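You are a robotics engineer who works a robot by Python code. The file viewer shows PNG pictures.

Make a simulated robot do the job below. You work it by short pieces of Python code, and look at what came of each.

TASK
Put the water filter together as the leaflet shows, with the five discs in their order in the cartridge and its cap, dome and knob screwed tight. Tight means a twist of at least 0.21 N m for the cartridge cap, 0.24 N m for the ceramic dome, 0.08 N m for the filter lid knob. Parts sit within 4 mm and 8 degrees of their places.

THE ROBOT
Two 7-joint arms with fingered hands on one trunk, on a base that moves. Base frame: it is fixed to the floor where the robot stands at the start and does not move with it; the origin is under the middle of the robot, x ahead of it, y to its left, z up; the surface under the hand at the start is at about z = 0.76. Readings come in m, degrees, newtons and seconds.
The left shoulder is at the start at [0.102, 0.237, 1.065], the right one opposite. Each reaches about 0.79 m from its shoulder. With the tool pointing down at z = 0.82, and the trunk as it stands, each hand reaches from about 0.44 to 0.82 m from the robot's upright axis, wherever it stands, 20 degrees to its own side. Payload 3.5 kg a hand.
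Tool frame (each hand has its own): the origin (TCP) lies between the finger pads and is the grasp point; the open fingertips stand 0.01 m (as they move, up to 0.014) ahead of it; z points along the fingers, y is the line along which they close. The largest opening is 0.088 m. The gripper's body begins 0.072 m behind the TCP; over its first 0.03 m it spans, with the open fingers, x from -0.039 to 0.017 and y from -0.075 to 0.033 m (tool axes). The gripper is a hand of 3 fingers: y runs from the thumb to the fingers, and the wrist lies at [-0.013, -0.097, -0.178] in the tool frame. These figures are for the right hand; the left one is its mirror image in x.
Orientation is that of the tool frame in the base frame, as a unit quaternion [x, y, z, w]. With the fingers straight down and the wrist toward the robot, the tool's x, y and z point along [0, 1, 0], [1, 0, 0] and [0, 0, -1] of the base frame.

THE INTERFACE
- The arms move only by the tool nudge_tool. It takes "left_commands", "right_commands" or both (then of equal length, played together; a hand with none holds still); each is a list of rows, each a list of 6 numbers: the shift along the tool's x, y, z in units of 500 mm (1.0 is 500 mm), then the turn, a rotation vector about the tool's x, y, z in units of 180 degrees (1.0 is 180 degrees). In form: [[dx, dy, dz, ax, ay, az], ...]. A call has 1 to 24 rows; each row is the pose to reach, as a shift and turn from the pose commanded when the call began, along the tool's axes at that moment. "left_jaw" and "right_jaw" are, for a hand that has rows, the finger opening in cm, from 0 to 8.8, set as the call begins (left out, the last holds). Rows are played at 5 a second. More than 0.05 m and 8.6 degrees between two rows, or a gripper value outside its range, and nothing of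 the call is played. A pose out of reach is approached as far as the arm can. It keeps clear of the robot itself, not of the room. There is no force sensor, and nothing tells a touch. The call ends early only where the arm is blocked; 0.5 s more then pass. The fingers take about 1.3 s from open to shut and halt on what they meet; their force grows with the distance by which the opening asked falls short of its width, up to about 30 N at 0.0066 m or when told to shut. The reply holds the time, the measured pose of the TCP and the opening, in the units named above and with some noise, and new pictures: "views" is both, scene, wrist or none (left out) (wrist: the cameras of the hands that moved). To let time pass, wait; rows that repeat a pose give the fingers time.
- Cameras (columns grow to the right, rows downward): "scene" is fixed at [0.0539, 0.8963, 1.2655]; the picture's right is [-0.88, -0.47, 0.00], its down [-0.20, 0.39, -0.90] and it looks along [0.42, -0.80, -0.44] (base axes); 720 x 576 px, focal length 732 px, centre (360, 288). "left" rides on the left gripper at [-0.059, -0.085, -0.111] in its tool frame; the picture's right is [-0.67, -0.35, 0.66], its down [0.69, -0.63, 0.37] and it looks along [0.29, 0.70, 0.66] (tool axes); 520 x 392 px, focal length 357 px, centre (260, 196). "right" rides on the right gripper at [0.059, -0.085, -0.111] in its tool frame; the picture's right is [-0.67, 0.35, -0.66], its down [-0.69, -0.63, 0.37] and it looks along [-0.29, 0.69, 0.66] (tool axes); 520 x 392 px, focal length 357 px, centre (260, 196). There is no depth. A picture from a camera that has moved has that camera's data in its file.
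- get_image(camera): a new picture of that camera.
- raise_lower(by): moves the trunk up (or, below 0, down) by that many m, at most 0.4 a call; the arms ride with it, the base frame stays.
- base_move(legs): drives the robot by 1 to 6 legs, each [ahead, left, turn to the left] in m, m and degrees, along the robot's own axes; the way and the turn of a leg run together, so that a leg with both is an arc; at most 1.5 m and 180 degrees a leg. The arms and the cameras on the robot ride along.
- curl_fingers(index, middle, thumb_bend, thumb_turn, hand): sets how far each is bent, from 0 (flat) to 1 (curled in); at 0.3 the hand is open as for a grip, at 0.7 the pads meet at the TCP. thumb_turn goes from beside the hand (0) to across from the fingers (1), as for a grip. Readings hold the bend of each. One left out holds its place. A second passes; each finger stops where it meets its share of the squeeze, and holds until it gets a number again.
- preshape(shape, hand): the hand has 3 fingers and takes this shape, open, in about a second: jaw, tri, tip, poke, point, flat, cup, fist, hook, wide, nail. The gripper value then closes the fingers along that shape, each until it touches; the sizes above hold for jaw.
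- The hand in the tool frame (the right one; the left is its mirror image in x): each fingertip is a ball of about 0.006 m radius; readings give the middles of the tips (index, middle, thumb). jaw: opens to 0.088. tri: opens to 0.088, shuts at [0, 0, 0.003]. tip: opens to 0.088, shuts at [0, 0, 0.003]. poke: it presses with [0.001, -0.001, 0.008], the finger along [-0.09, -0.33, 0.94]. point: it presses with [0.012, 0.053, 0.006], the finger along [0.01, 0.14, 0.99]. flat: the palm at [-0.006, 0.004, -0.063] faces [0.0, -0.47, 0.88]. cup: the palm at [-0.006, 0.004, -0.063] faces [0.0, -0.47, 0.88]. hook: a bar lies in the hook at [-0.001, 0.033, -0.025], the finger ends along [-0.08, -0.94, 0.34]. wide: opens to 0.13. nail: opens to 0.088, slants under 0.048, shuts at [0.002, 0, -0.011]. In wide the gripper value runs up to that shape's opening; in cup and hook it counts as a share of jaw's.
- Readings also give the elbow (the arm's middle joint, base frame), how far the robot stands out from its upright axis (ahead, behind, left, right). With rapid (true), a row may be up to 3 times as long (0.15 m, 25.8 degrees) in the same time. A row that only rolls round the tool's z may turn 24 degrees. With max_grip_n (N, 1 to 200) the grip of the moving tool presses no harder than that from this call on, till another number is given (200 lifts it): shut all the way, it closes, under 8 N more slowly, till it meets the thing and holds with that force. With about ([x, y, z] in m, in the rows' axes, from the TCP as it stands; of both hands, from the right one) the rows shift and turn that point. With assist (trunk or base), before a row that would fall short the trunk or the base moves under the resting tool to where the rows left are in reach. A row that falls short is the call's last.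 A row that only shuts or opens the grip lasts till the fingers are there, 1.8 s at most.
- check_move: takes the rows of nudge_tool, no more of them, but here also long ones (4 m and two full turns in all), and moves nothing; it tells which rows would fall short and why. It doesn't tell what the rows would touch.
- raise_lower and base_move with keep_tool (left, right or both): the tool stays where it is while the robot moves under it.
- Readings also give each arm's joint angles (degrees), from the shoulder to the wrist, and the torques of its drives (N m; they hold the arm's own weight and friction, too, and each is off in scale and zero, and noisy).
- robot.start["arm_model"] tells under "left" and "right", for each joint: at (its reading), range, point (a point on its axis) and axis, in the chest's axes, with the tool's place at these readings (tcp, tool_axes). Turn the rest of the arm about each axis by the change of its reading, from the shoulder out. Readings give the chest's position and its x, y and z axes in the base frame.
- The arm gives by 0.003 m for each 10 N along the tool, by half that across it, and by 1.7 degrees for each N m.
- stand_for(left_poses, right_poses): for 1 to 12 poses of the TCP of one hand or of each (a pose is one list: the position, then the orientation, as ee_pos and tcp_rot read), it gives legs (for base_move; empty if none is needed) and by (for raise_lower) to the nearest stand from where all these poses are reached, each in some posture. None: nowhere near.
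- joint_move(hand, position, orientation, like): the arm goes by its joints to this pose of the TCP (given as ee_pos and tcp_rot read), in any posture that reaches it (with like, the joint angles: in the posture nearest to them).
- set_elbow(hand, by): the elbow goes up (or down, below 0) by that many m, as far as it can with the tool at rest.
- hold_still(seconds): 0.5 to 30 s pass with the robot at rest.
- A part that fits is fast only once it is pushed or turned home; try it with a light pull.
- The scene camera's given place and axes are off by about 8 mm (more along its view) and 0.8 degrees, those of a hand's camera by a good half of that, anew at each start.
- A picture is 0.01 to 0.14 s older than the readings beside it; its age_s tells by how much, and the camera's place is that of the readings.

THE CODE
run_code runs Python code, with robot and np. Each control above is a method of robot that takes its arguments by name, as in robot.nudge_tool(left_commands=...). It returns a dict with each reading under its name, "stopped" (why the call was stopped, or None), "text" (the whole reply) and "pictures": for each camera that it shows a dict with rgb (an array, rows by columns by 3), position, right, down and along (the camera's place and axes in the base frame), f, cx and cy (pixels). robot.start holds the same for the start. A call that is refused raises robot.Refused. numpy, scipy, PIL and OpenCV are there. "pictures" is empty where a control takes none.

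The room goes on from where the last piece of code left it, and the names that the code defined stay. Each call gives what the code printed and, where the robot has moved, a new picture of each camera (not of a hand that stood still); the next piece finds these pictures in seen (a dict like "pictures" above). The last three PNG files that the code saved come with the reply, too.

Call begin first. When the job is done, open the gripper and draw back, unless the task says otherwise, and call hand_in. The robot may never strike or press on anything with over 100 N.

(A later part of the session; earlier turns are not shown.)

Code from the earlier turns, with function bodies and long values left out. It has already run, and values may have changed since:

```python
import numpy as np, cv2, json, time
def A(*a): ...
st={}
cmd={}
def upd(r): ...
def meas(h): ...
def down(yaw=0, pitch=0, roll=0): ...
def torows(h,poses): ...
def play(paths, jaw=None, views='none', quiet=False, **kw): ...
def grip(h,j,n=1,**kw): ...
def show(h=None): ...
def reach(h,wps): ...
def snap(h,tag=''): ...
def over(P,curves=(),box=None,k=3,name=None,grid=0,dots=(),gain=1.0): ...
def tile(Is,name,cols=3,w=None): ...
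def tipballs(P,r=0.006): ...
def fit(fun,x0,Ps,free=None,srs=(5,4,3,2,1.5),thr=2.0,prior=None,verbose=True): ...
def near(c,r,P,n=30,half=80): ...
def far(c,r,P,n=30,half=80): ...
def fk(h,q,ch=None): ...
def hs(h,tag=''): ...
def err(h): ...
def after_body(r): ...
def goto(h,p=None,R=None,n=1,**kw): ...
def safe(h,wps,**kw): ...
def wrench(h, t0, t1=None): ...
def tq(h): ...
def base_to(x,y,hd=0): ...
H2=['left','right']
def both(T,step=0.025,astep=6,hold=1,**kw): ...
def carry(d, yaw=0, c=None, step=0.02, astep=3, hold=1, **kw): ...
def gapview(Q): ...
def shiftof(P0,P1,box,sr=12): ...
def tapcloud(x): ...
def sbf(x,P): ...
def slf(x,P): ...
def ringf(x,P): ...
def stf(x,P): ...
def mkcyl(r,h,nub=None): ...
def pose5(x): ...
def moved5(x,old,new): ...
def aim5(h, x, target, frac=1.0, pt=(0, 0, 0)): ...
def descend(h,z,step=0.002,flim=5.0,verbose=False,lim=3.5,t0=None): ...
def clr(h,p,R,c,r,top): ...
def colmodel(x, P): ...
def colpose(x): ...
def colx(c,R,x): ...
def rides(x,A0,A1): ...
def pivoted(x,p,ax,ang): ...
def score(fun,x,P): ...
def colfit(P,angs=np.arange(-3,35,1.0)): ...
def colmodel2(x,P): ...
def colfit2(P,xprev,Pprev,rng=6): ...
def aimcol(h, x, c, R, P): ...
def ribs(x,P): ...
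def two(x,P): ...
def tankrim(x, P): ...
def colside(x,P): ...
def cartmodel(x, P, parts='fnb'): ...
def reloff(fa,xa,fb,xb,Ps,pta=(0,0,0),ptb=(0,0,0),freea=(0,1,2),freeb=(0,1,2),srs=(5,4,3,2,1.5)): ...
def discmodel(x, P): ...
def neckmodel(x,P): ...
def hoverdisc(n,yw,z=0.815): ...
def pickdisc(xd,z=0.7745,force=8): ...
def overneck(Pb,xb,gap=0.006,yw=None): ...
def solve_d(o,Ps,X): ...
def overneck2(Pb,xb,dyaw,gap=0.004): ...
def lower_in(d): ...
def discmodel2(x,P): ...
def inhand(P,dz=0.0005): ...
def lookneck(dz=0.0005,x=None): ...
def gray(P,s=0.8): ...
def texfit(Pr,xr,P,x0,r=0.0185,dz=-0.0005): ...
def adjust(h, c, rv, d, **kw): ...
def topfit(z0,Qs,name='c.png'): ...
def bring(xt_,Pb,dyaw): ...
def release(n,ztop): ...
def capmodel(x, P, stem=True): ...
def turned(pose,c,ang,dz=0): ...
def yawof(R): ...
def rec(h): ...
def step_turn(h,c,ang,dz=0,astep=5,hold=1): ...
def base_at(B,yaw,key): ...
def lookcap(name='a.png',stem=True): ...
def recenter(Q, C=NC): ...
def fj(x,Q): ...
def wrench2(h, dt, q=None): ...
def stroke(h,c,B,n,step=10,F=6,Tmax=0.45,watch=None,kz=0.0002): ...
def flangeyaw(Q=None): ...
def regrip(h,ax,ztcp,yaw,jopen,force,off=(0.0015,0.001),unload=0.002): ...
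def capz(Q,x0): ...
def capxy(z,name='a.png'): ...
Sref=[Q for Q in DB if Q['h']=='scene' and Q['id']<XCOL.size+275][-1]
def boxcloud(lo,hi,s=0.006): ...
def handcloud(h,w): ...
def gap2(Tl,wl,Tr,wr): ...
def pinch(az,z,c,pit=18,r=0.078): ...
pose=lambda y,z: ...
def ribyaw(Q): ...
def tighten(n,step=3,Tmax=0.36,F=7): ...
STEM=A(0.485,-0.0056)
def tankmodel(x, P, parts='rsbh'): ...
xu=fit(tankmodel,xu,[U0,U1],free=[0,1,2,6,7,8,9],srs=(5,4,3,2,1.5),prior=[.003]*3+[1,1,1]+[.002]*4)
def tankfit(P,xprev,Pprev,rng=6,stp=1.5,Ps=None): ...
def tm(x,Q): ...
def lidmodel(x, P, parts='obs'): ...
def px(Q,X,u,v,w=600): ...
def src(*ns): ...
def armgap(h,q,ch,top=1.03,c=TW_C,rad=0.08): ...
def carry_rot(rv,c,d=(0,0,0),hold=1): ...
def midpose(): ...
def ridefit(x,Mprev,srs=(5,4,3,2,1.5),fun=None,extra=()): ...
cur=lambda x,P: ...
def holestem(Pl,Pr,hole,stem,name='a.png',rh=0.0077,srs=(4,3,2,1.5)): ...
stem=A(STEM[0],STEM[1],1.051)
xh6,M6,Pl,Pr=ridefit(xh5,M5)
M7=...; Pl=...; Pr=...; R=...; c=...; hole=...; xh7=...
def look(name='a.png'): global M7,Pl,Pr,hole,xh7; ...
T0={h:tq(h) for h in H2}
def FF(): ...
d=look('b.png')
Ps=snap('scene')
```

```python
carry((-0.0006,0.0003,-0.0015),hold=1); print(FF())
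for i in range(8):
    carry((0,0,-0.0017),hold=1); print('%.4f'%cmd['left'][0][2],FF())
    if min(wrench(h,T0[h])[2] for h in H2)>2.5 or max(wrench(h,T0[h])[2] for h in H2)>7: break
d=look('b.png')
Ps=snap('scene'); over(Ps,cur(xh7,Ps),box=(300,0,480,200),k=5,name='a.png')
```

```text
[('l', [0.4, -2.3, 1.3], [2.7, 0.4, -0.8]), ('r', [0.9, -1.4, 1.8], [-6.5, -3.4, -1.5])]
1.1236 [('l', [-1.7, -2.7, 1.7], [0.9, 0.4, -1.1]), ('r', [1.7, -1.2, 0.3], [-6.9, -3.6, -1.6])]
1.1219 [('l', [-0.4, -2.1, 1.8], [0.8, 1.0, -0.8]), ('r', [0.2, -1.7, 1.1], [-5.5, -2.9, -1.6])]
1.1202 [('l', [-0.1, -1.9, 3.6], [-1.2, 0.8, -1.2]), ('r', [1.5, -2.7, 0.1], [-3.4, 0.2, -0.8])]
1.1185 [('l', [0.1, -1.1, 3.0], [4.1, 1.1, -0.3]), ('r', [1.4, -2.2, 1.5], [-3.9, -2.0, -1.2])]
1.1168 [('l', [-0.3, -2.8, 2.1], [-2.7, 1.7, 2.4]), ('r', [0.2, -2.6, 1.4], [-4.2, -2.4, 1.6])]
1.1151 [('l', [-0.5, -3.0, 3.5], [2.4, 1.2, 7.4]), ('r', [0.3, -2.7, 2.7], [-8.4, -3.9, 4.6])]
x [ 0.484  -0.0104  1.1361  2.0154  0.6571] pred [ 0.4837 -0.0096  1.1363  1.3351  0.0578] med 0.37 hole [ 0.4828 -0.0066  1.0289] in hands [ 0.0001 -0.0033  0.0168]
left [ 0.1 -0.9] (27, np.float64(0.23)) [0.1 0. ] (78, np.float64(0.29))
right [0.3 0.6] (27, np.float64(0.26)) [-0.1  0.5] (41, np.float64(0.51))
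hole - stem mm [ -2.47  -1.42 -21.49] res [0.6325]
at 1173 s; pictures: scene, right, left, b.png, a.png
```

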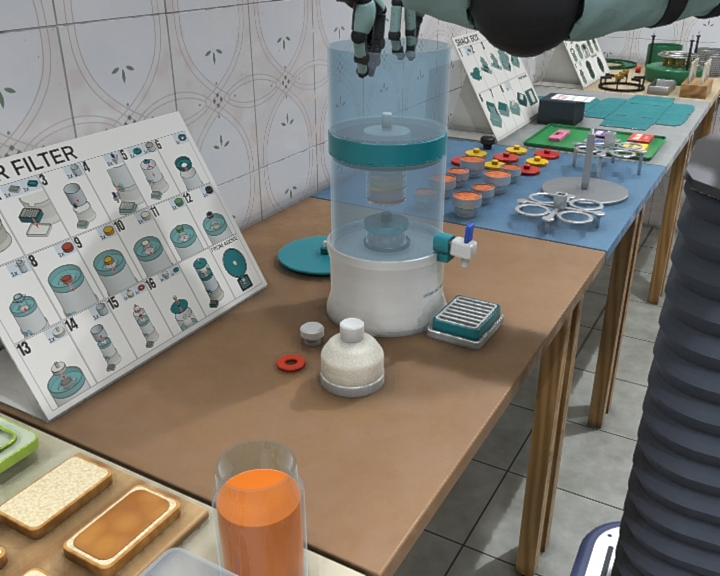

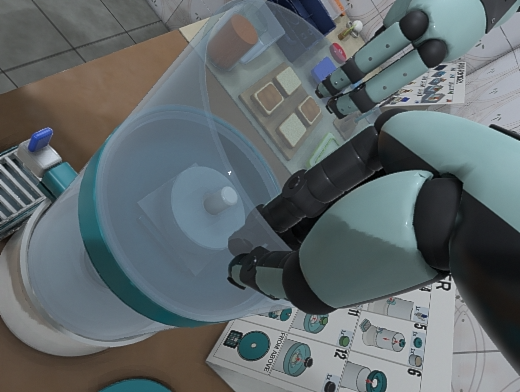

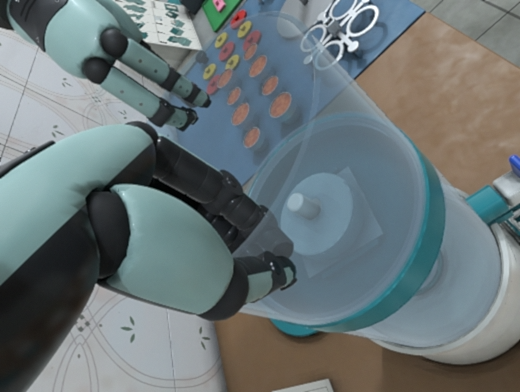

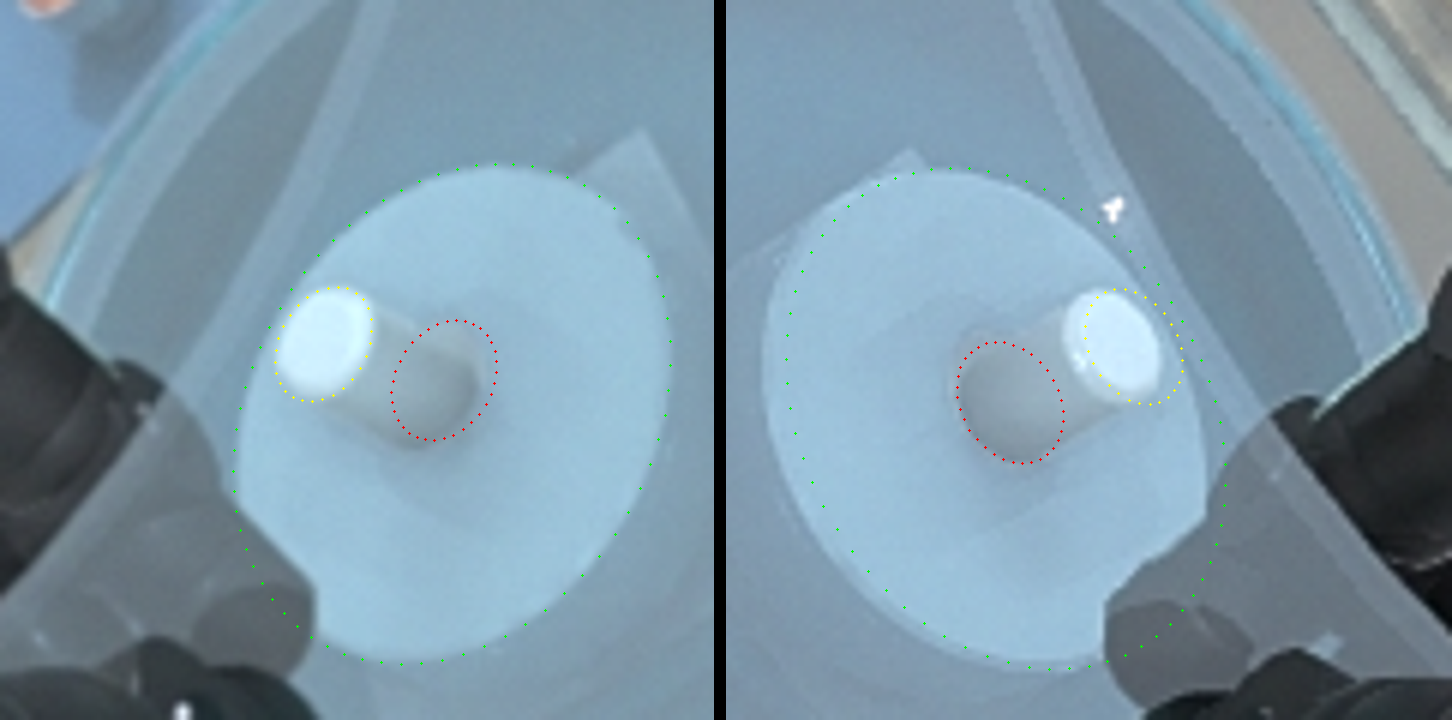

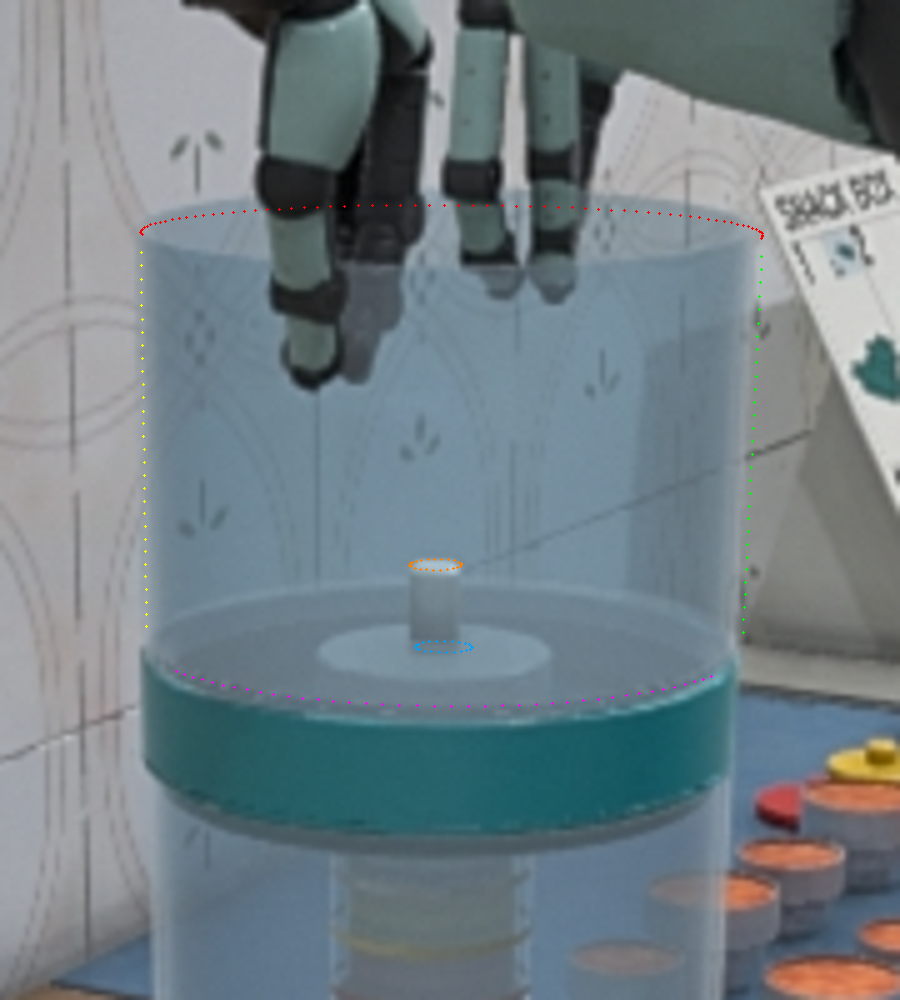

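```python
carry((0,0,0.003),hold=1); print(FF())
carry((0,0.0022,0),hold=2); print(FF())
carry((0,0,-0.002),hold=2); print(FF())
Pl=hs('left');Pr=hs('right');Ps=snap('scene')
def colring(x,P): return [near((x[0],x[1],1.028),0.080,P,40,70),near((x[0],x[1],1.028-x[2]),0.080,P,40,70)]
def tk(x,P): return tankmodel([x[0],x[1],x[2],0,0,0,*xu[6:10]],P,'rs')
Is=[]
for P in (Pl,Pr,Ps):
    a=fit(colring,[0.4837,-0.0055,0.028],[P],free=[0,1,2],srs=(4,3,2,1.5),prior=[.01,.01,.01]); b=fit(tk,[0.4837,-0.0055,1.1355],[P],srs=(5,3,2,1.5),prior=[.01,.01,.003])
    print(P['h'],'tank-collar',((b-a)[:2]*1000).round(1))
    Is.append(over(P,colring(a,P)+tk(b,P),k=2) if P is not Ps else over(Ps,colring(a,P)+tk(b,P),box=(300,0,480,200),k=4))
tile(Is[:2],'a.png',1); Is[2].save('b.png')
```

```text
[('l', [-0.3, -3.0, 0.9], [4.5, 0.4, 1.3]), ('r', [0.3, -1.7, 0.0], [-3.2, -0.8, -0.7])]
[('l', [-0.4, -2.3, 2.0], [0.5, 2.0, 0.2]), ('r', [1.1, -1.2, 0.5], [-1.9, -2.1, -0.5])]
[('l', [-0.7, -2.5, 3.6], [-1.8, 0.8, 5.5]), ('r', [2.0, -1.3, 2.1], [-9.7, -4.8, 1.8])]
   n 83 med 0.19 [ 0.4845 -0.0057  0.0282]
   n 78 med 0.24 [ 0.4853 -0.0065  1.1352]
left tank-collar [ 0.8 -0.8]
   n 73 med 0.28 [ 0.4832 -0.0037  0.035 ]
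   n 61 med 0.10 [ 0.4835 -0.0029  1.1372]
right tank-collar [0.3 0.7]
   n 83 med 0.19 [ 0.4824 -0.0028  0.0277]
   n 113 med 0.23 [ 0.4912 -0.0223  1.1357]
scene tank-collar [  8.9 -19.5]
at 1175 s; pictures: scene, a.png, b.png
```

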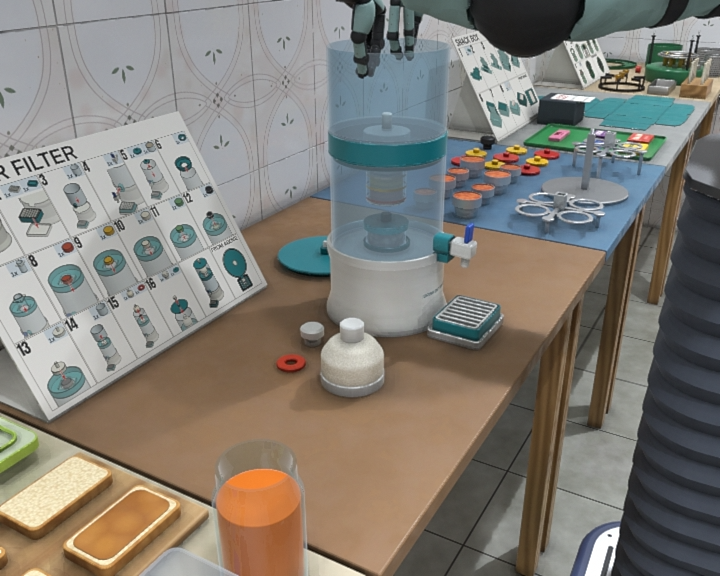

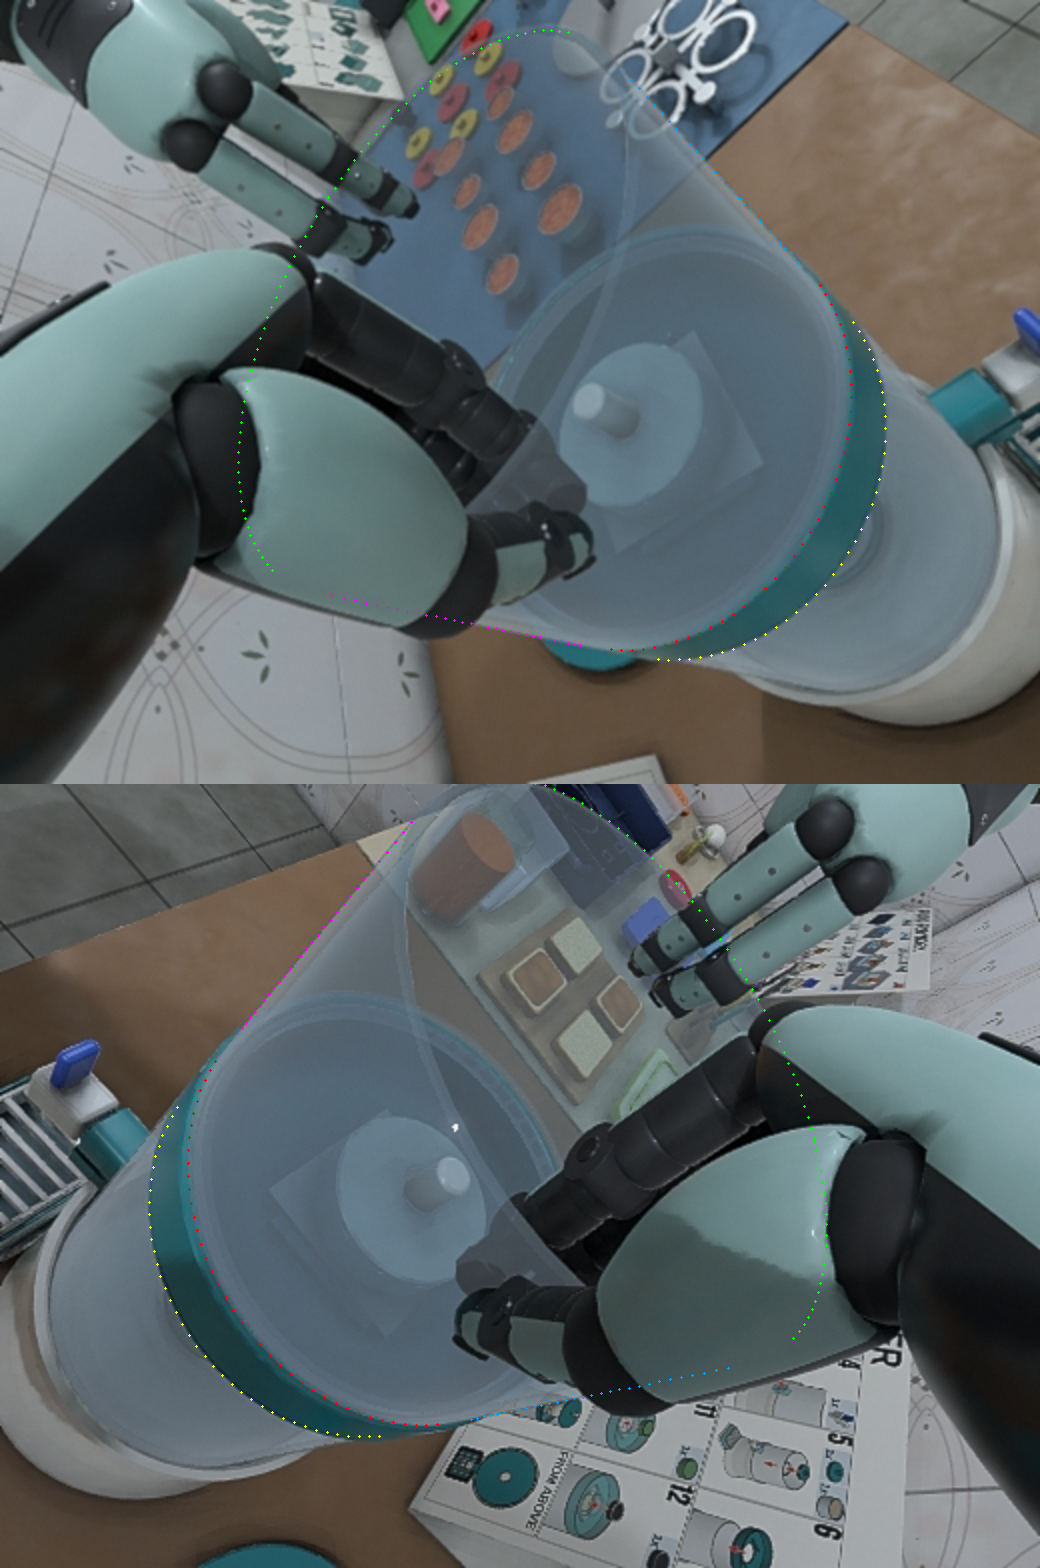

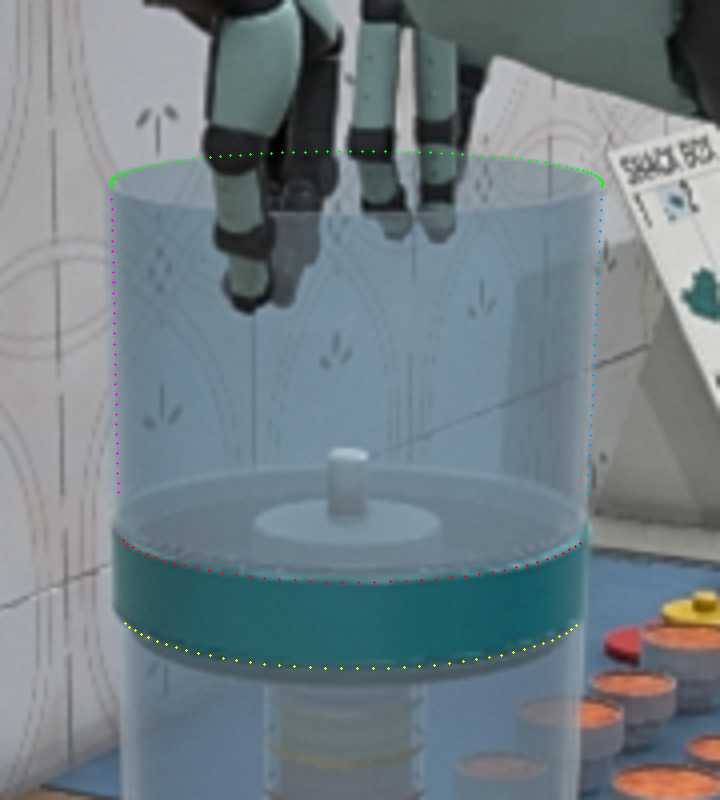

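```python
carry((0,0,0.0012),hold=1)
play({h:[cmd[h]]*2 for h in H2},3.6)
carry((0,0,0.05),step=0.015)
Pl=hs('left');Pr=hs('right');Ps=snap('scene')
Is=[]
for P in (Pl,Pr):
    a=fit(colring,[0.4837,-0.0055,0.028],[P],free=[0,1,2],srs=(4,3,2,1.5),prior=[.01,.01,.01]); b=fit(tk,[0.4837,-0.0055,1.1355],[P],srs=(5,3,2,1.5),prior=[.01,.01,.003])
    print(P['h'],'tank-collar',((b-a)[:2]*1000).round(1))
    Is.append(over(P,colring(a,P)+tk(b,P),k=2))
tile(Is[:2],'a.png',1); over(Ps,box=(290,20,510,360),k=4,name='b.png')
for nm,bx in (('stand',(330,270,440,335)),('tap',(435,222,480,270)),('collar',(322,140,350,170))): print(nm,shiftof(Sref,Ps,bx))
```

```text
n 83 med 0.25 [ 0.4844 -0.0052  0.0284]
   n 70 med 0.13 [ 0.4853 -0.0063  1.1371]
left tank-collar [ 0.9 -1. ]
   n 80 med 0.25 [ 0.4832 -0.0038  0.0362]
   n 73 med 0.14 [ 0.4836 -0.0026  1.1362]
right tank-collar [0.4 1.1]
stand [0. 0.]
tap [-0.5  0. ]
collar [-1.25 -0.5 ]
at 1179 s; pictures: scene, right, left, a.png, b.png
```

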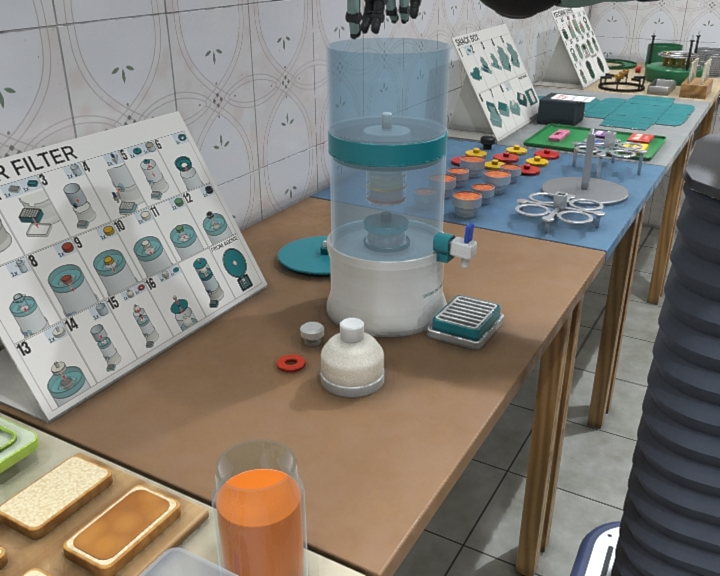

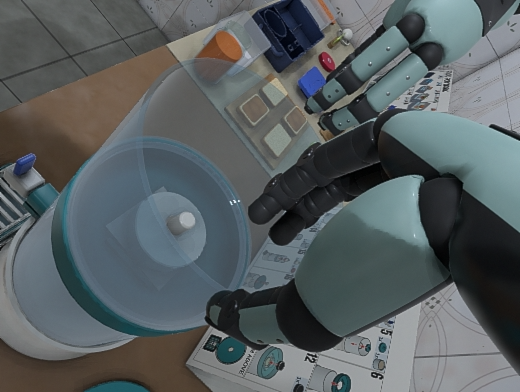

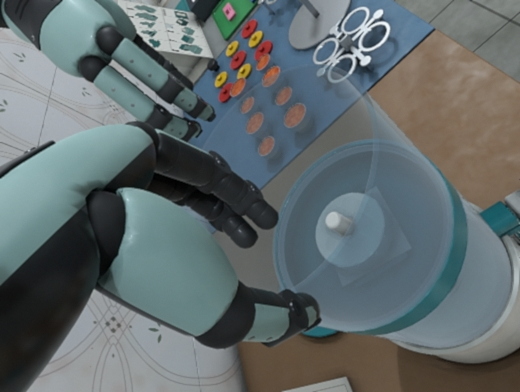

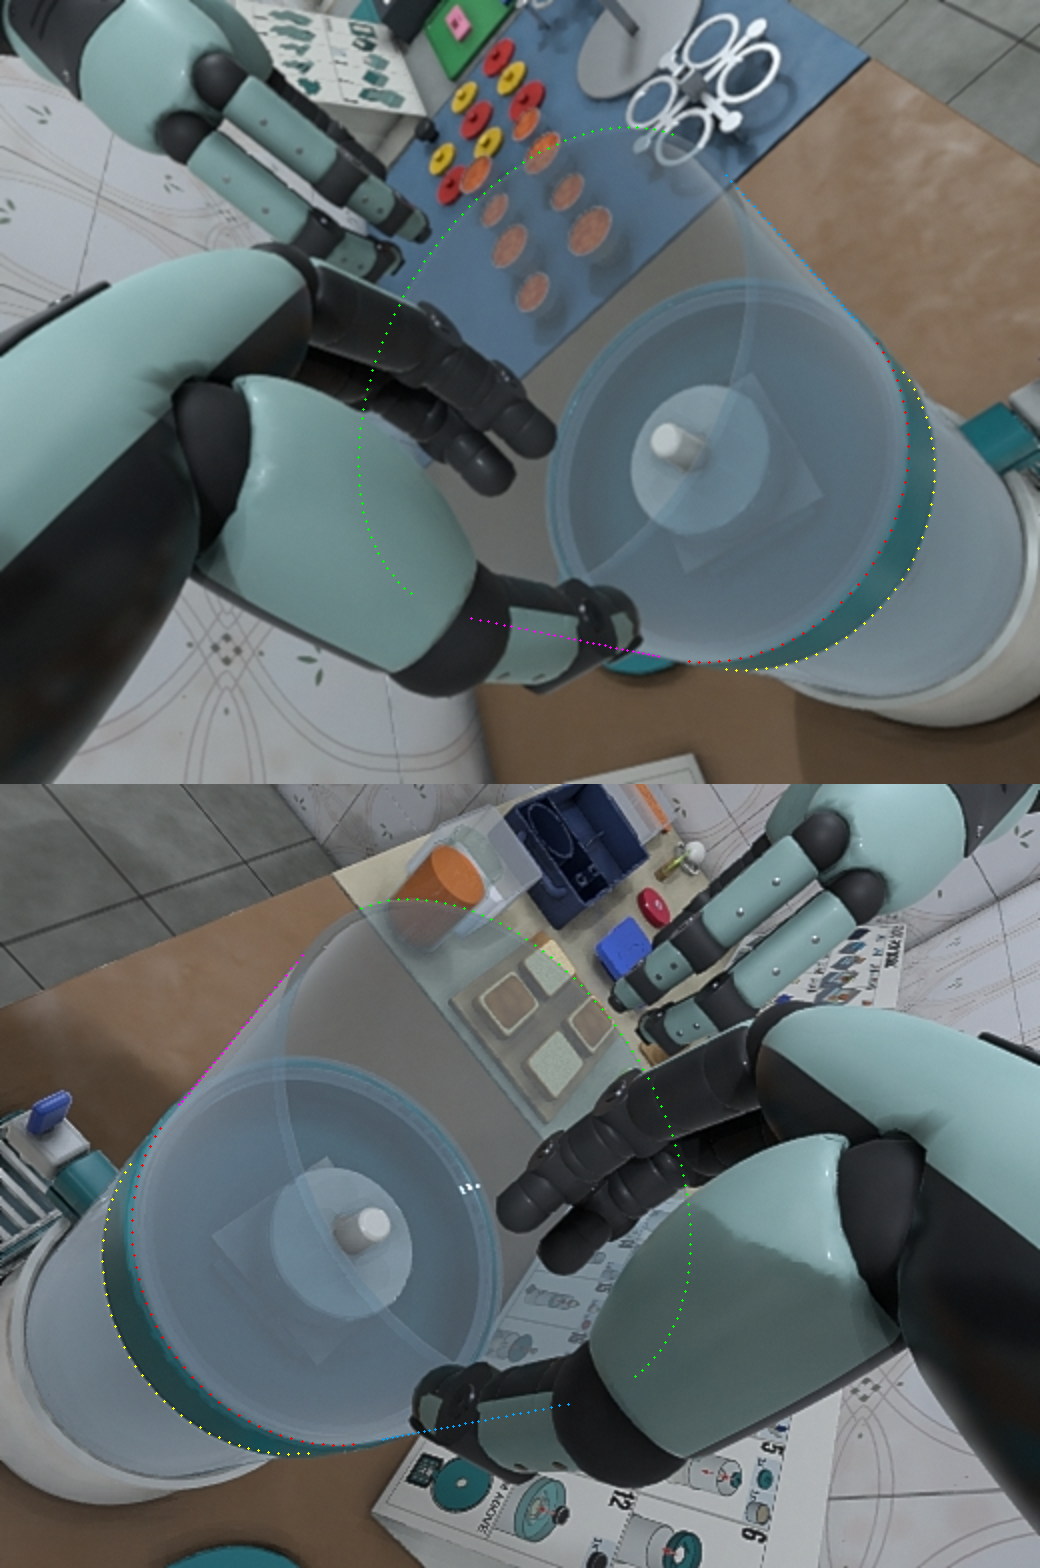

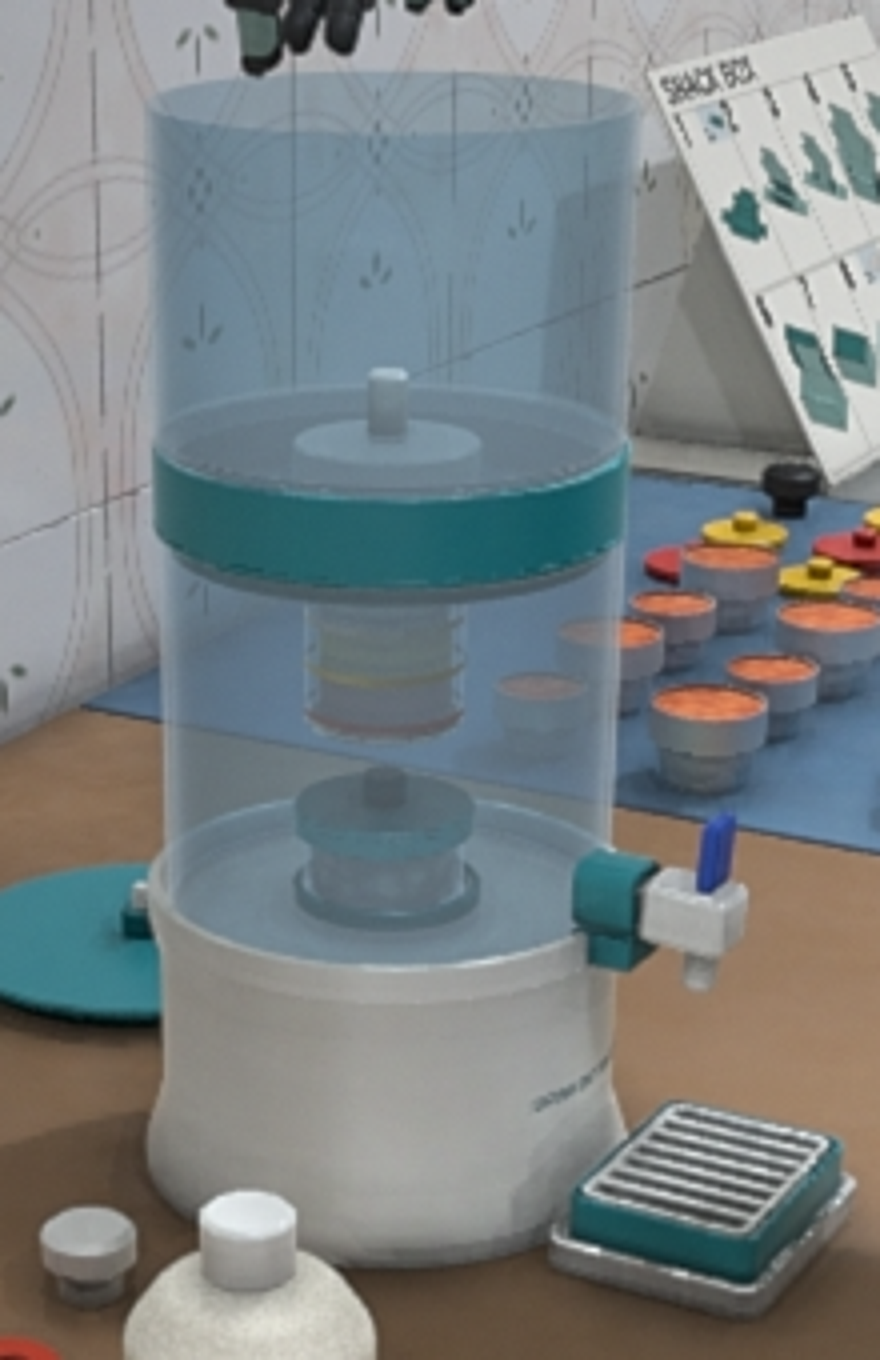

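```python
Sref2=Ps
both({'left':(A(0.47,0.10,1.19),down(-80)),'right':(A(0.47,-0.12,1.19),down(85))})
both({'left':(A(0.44,0.16,1.19),down(-55)),'right':(A(0.39,-0.36,1.19),down(60))})
base_to(-0.06,-0.02,0)
after_body(robot.raise_lower(by=-0.12)); show()
WC=A(0.5211,0.2015)
print(reach('left',[(A(*WC,0.90),down(-55)),(A(*WC,0.768),down(-55)),(A(0.46,0.2,1.18),down(-55)),(A(*STEM[:2],1.18),down(-20)),(A(*STEM[:2],1.05),down(-20))]))
src('pickdisc')
```

```text
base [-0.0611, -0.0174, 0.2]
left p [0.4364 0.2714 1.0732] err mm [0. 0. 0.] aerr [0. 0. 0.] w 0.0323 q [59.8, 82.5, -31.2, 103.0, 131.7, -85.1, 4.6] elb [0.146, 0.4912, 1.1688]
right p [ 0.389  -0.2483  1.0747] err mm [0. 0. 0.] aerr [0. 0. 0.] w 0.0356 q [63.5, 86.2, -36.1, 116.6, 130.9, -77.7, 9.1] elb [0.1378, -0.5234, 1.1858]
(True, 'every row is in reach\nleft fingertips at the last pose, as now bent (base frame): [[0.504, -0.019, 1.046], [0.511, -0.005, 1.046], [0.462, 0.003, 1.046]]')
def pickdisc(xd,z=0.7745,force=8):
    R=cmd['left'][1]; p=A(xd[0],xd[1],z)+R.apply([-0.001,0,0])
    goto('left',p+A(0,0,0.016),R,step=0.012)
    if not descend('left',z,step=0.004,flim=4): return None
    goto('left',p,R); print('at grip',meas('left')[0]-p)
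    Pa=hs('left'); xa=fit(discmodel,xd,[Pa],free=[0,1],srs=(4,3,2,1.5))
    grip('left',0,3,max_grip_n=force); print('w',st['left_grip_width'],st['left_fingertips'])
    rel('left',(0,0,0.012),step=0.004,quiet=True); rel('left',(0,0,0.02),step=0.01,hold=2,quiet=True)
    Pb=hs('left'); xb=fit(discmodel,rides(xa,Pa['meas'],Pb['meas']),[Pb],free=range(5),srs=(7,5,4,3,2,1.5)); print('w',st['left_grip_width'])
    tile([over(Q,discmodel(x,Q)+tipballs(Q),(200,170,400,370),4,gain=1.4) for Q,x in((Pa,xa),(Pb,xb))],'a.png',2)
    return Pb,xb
at 1187 s; pictures: scene, right, left
```

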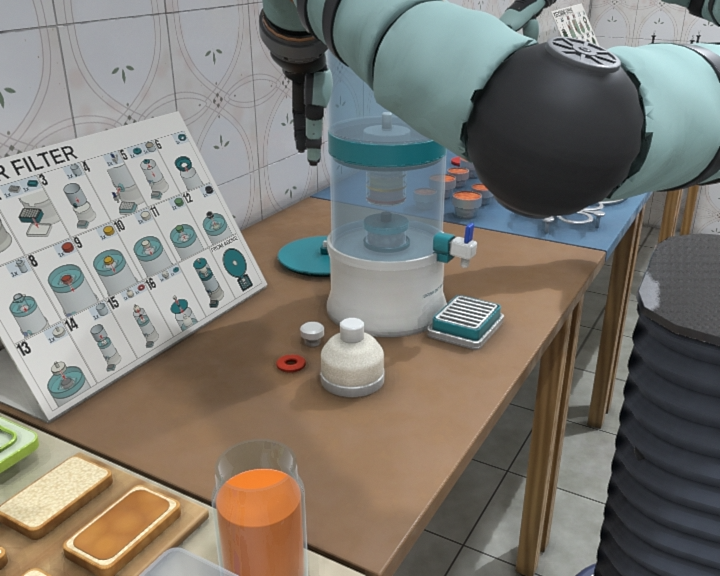

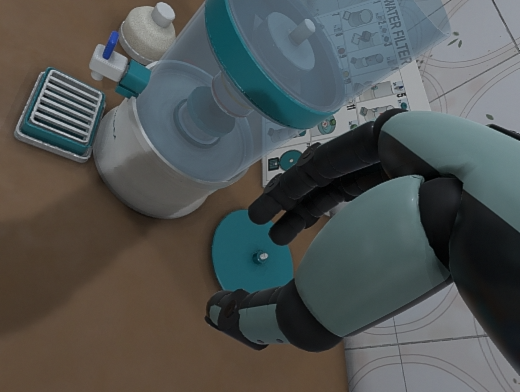

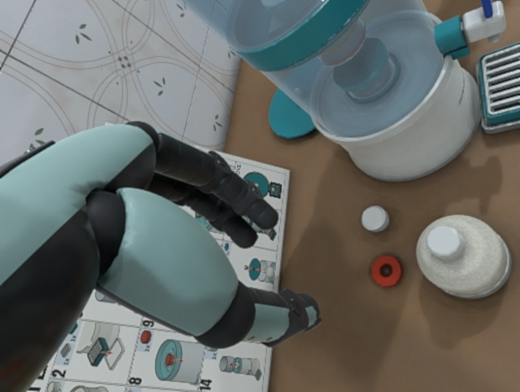

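```python
h='left'
safe(h,[(A(0.51,0.22,0.95),down(-55)),(A(*WC,0.86),down(-55))])
upd(robot.preshape(shape='nail',hand='left'))
grip(h,4.7,2,max_grip_n=5)
goto(h,A(*WC,0.83),down(-55))
print(st['left_grip_width'],meas(h)[1].inv().apply(A(st['left_fingertips'])-meas(h)[0]).round(4))
def washmodel(x,P): # cx cy ztop rx ry yaw r th rh
    c,R=colpose(x); Q={'position':R.inv().apply(P['position']-c)}; r,th,rh=x[6:9]
    return [c+R.apply(o) for o in (far((0,0,-0.0003),r,Q,40,92),near((0,0,-th+0.0003),r,Q,36,72),near((0,0,0),rh,{'position':Q['position']*[10,10,1]},20,80),far((0,0,0),rh,Q,20,80))]
Pa=hs('left'); Ps=snap('scene')
xw=fit(washmodel,[*WC,0.764,0,0,0,0.0183,0.005,0.0079],[Pa],free=[0,1,6,8],srs=(5,3,2,1.5))
tile([over(Pa,washmodel(xw,Pa)+tipballs(Pa),(200,150,420,370),4,gain=1.3),over(Ps,washmodel(xw,Ps),(200,170,420,390),4)],'a.png',2)
```

```text
off left [ 1.8 -2.5 -1. ] [-0.1093 -0.0345 -0.4492]
0.0458 [[-0.5278 -0.1635  0.8383]
 [-0.5407 -0.1314  0.8656]
 [-0.5627 -0.1162  0.839 ]]
   n 97 med 0.28 [0.5233 0.2005 0.764  0.     0.     0.     0.0183 0.005  0.0067]
at 1194 s; pictures: scene, left, a.png
```

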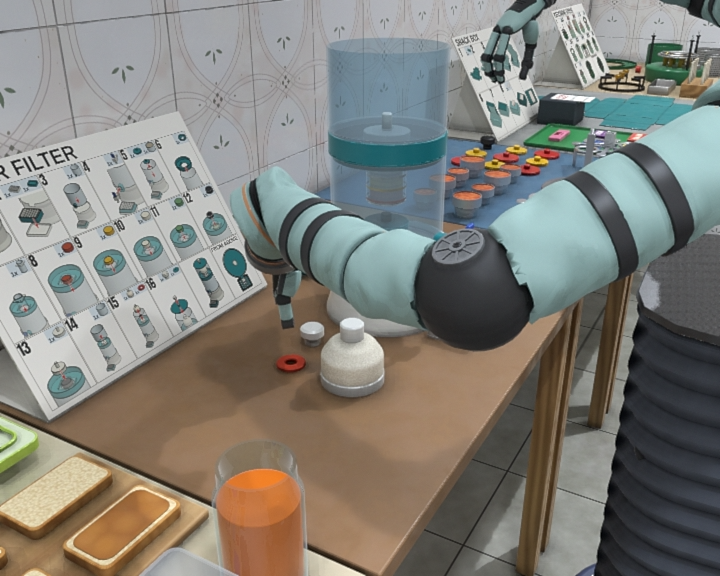

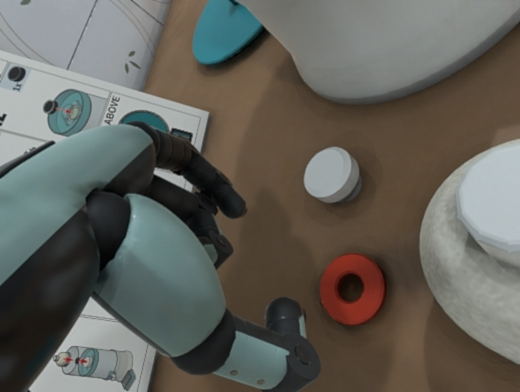

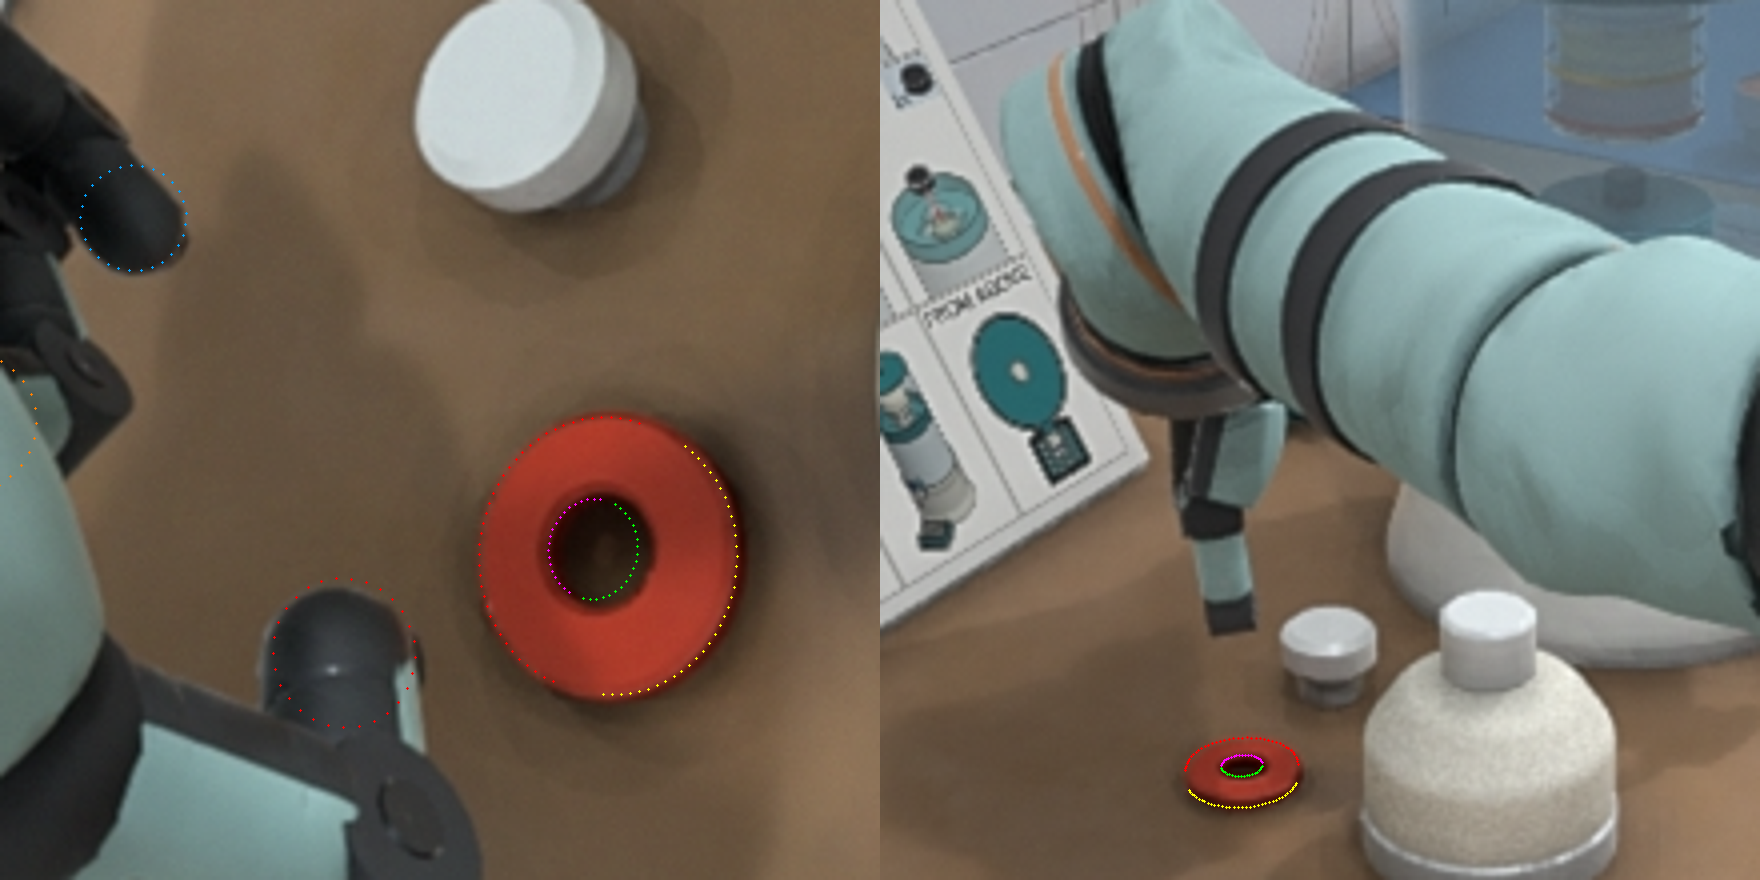

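```python
h='left'
tips=A(st['left_fingertips']); print(tips, st['left_grip_width'])
def wm2(x,P):
    c,R=colpose(x); Q={'position':R.inv().apply(P['position']-c)}; r,th,rh=x[6:9]
    return [c+R.apply(o) for o in (far((0,0,-0.0012),r,Q,40,92),near((0,0,-th+0.0012),r,Q,36,72),near((0,0,-0.001),rh,{'position':Q['position']*[10,10,1]},20,60),far((0,0,-0.003),rh,Q,20,60))]
xw=fit(wm2,[0.522,0.201,0.764,0,0,0,0.0185,0.005,0.0077],[Pa],free=[0,1,6,8],srs=(4,3,2,1.5))
WC=xw[:2].copy()
R=down(-55); mid=(tips[0]+tips[2])/2; print('mid',mid)
pw=A(*WC,0.79)-R.apply([mid[0],mid[1],0])
goto(h,pw,R,step=0.015)
Pa=hs('left'); xw=fit(wm2,xw,[Pa],free=[0,1,6,8],srs=(4,3,2,1.5))
print('washer in tool',meas(h)[1].inv().apply(xw[:3]-meas(h)[0]).round(4))
Ps=snap('scene')
tile([over(Pa,wm2(xw,Pa)+tipballs(Pa),(200,150,420,370),4,gain=1.3),over(Ps,wm2(xw,Ps),(200,170,420,390),4)],'a.png',2)
```

```text
[[-0.0001  0.03   -0.0103]
 [ 0.008  -0.0037 -0.0375]
 [-0.0013 -0.0288 -0.011 ]] 0.0458
   n 116 med 0.25 [0.5234 0.2004 0.764  0.     0.     0.     0.0187 0.005  0.0084]
mid [-0.0007  0.0006 -0.0106]
   n 102 med 0.22 [0.5236 0.2003 0.764  0.     0.     0.     0.0188 0.005  0.0085]
washer in tool [-0.0009  0.0022  0.0262]
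at 1196 s; pictures: scene, left, a.png
```

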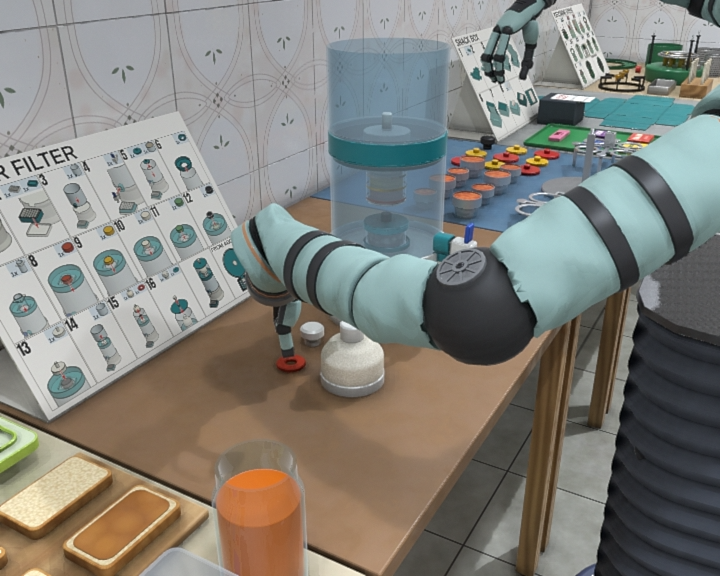

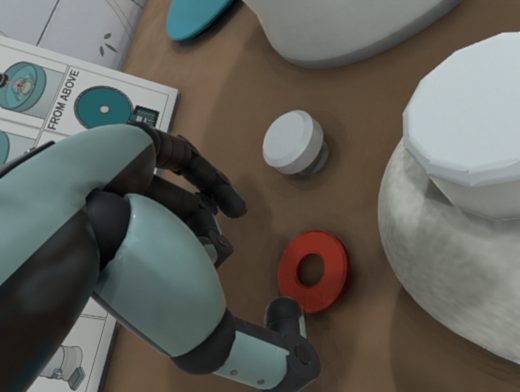

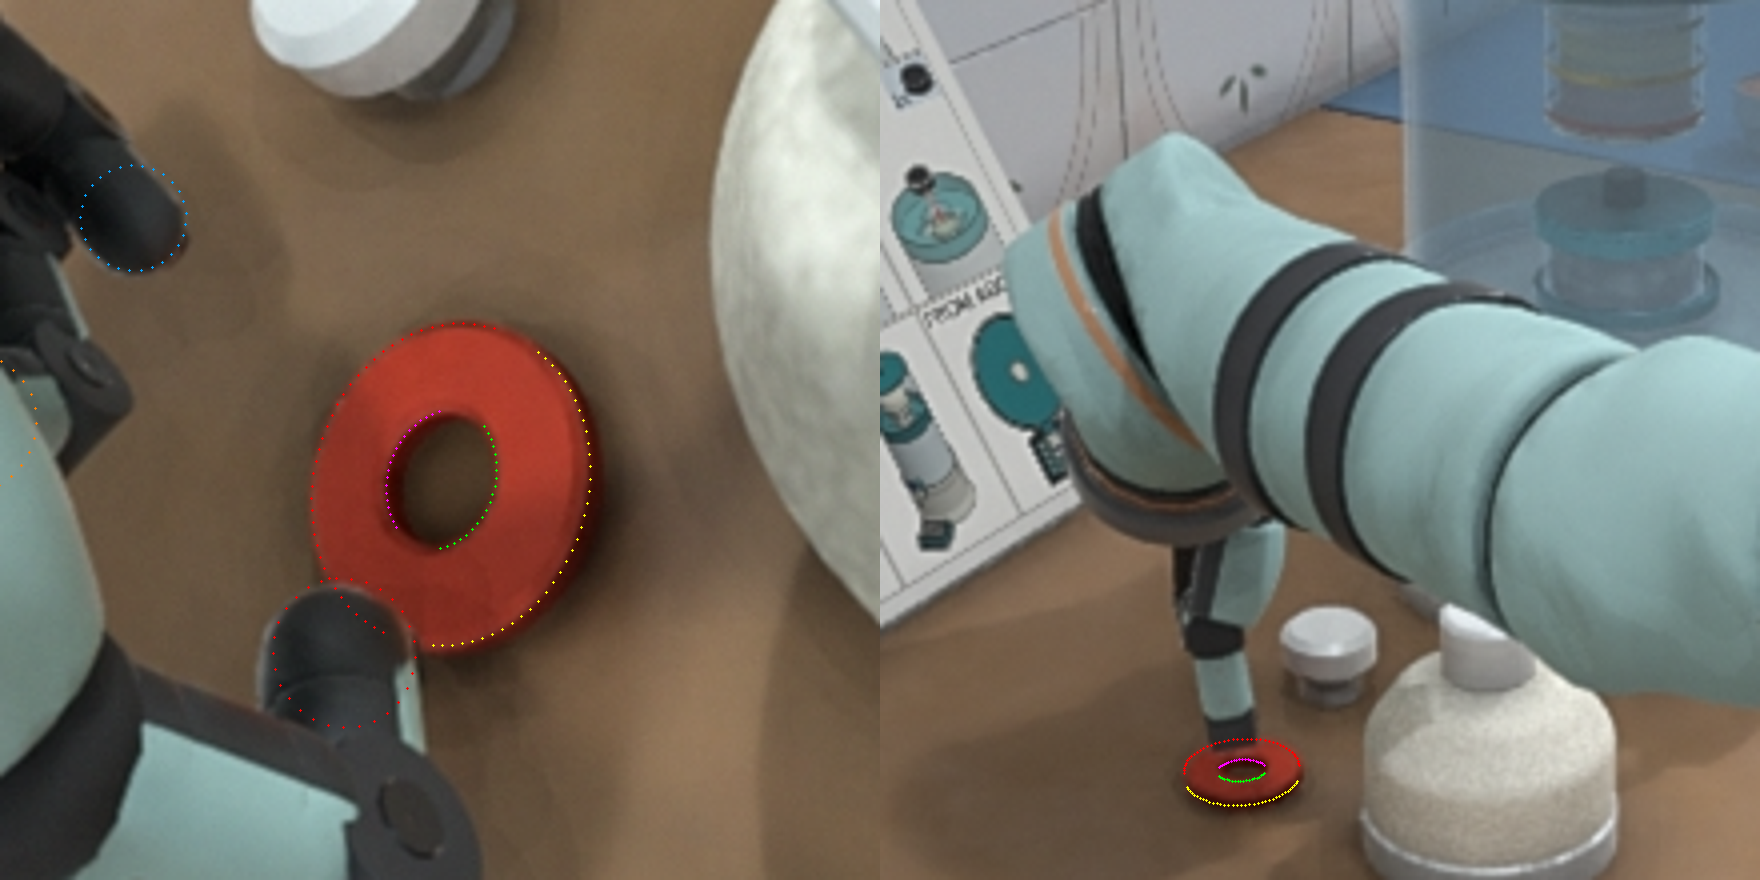

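```python
h='left'; show(h)
P_,M_,pts,axs=fk(h,st['left_joint angles']); print(pts[[1,3,5]].round(3))
Cc=handcloud('left',0.046); Pw=A(pw[0],pw[1],0.756)+R.apply(Cc)
def domegap(Pw,c=A(0.4329,0.196)):
    r=np.hypot(*(Pw[:,:2]-c).T); z=Pw[:,2]
    g1=np.hypot(np.maximum(0,r-0.0143),np.maximum(0,z-0.8396)); g2=np.hypot(np.maximum(0,r-0.040),np.maximum(0,z-0.80)); g3=np.hypot(np.maximum(0,r-0.032),np.maximum(0,z-0.82))
    g=np.minimum(np.minimum(g1,g2),g3); return g.min(),Cc[g.argmin()]
print(domegap(Pw))
for yw in (-65,-75):
    print(yw,domegap(A(pw[0],pw[1],0.756)+down(yw).apply(Cc)))
print(robot.check_move(left_commands=torows(h,[(A(pw[0],pw[1],0.754),R)]))['text'])
```

```text
left p [0.523  0.2026 0.7902] err mm [-0.5807  1.2785  0.2   ] aerr [-0.04 -0.25  0.17] w 0.0458 q [48.5, 46.6, -41.5, 73.9, 98.0, -62.4, -18.6] elb [0.2113, 0.3951, 1.0082]
[[0.01  0.223 1.153]
 [0.21  0.397 1.007]
 [0.474 0.291 0.97 ]]
(np.float64(0.016719038678519725), array([-0.08 , -0.065, -0.1  ]))
-65 (np.float64(0.023990913533105767), array([-0.08 , -0.065, -0.1  ]))
-75 (np.float64(0.03534248590044508), array([-0.02  ,  0.012 , -0.0384]))
every row is in reach
left fingertips at the last pose, as now bent (base frame): [[0.54, 0.179, 0.766], [0.528, 0.21, 0.794], [0.506, 0.226, 0.766]]
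at 1196 s; pictures: scene
```

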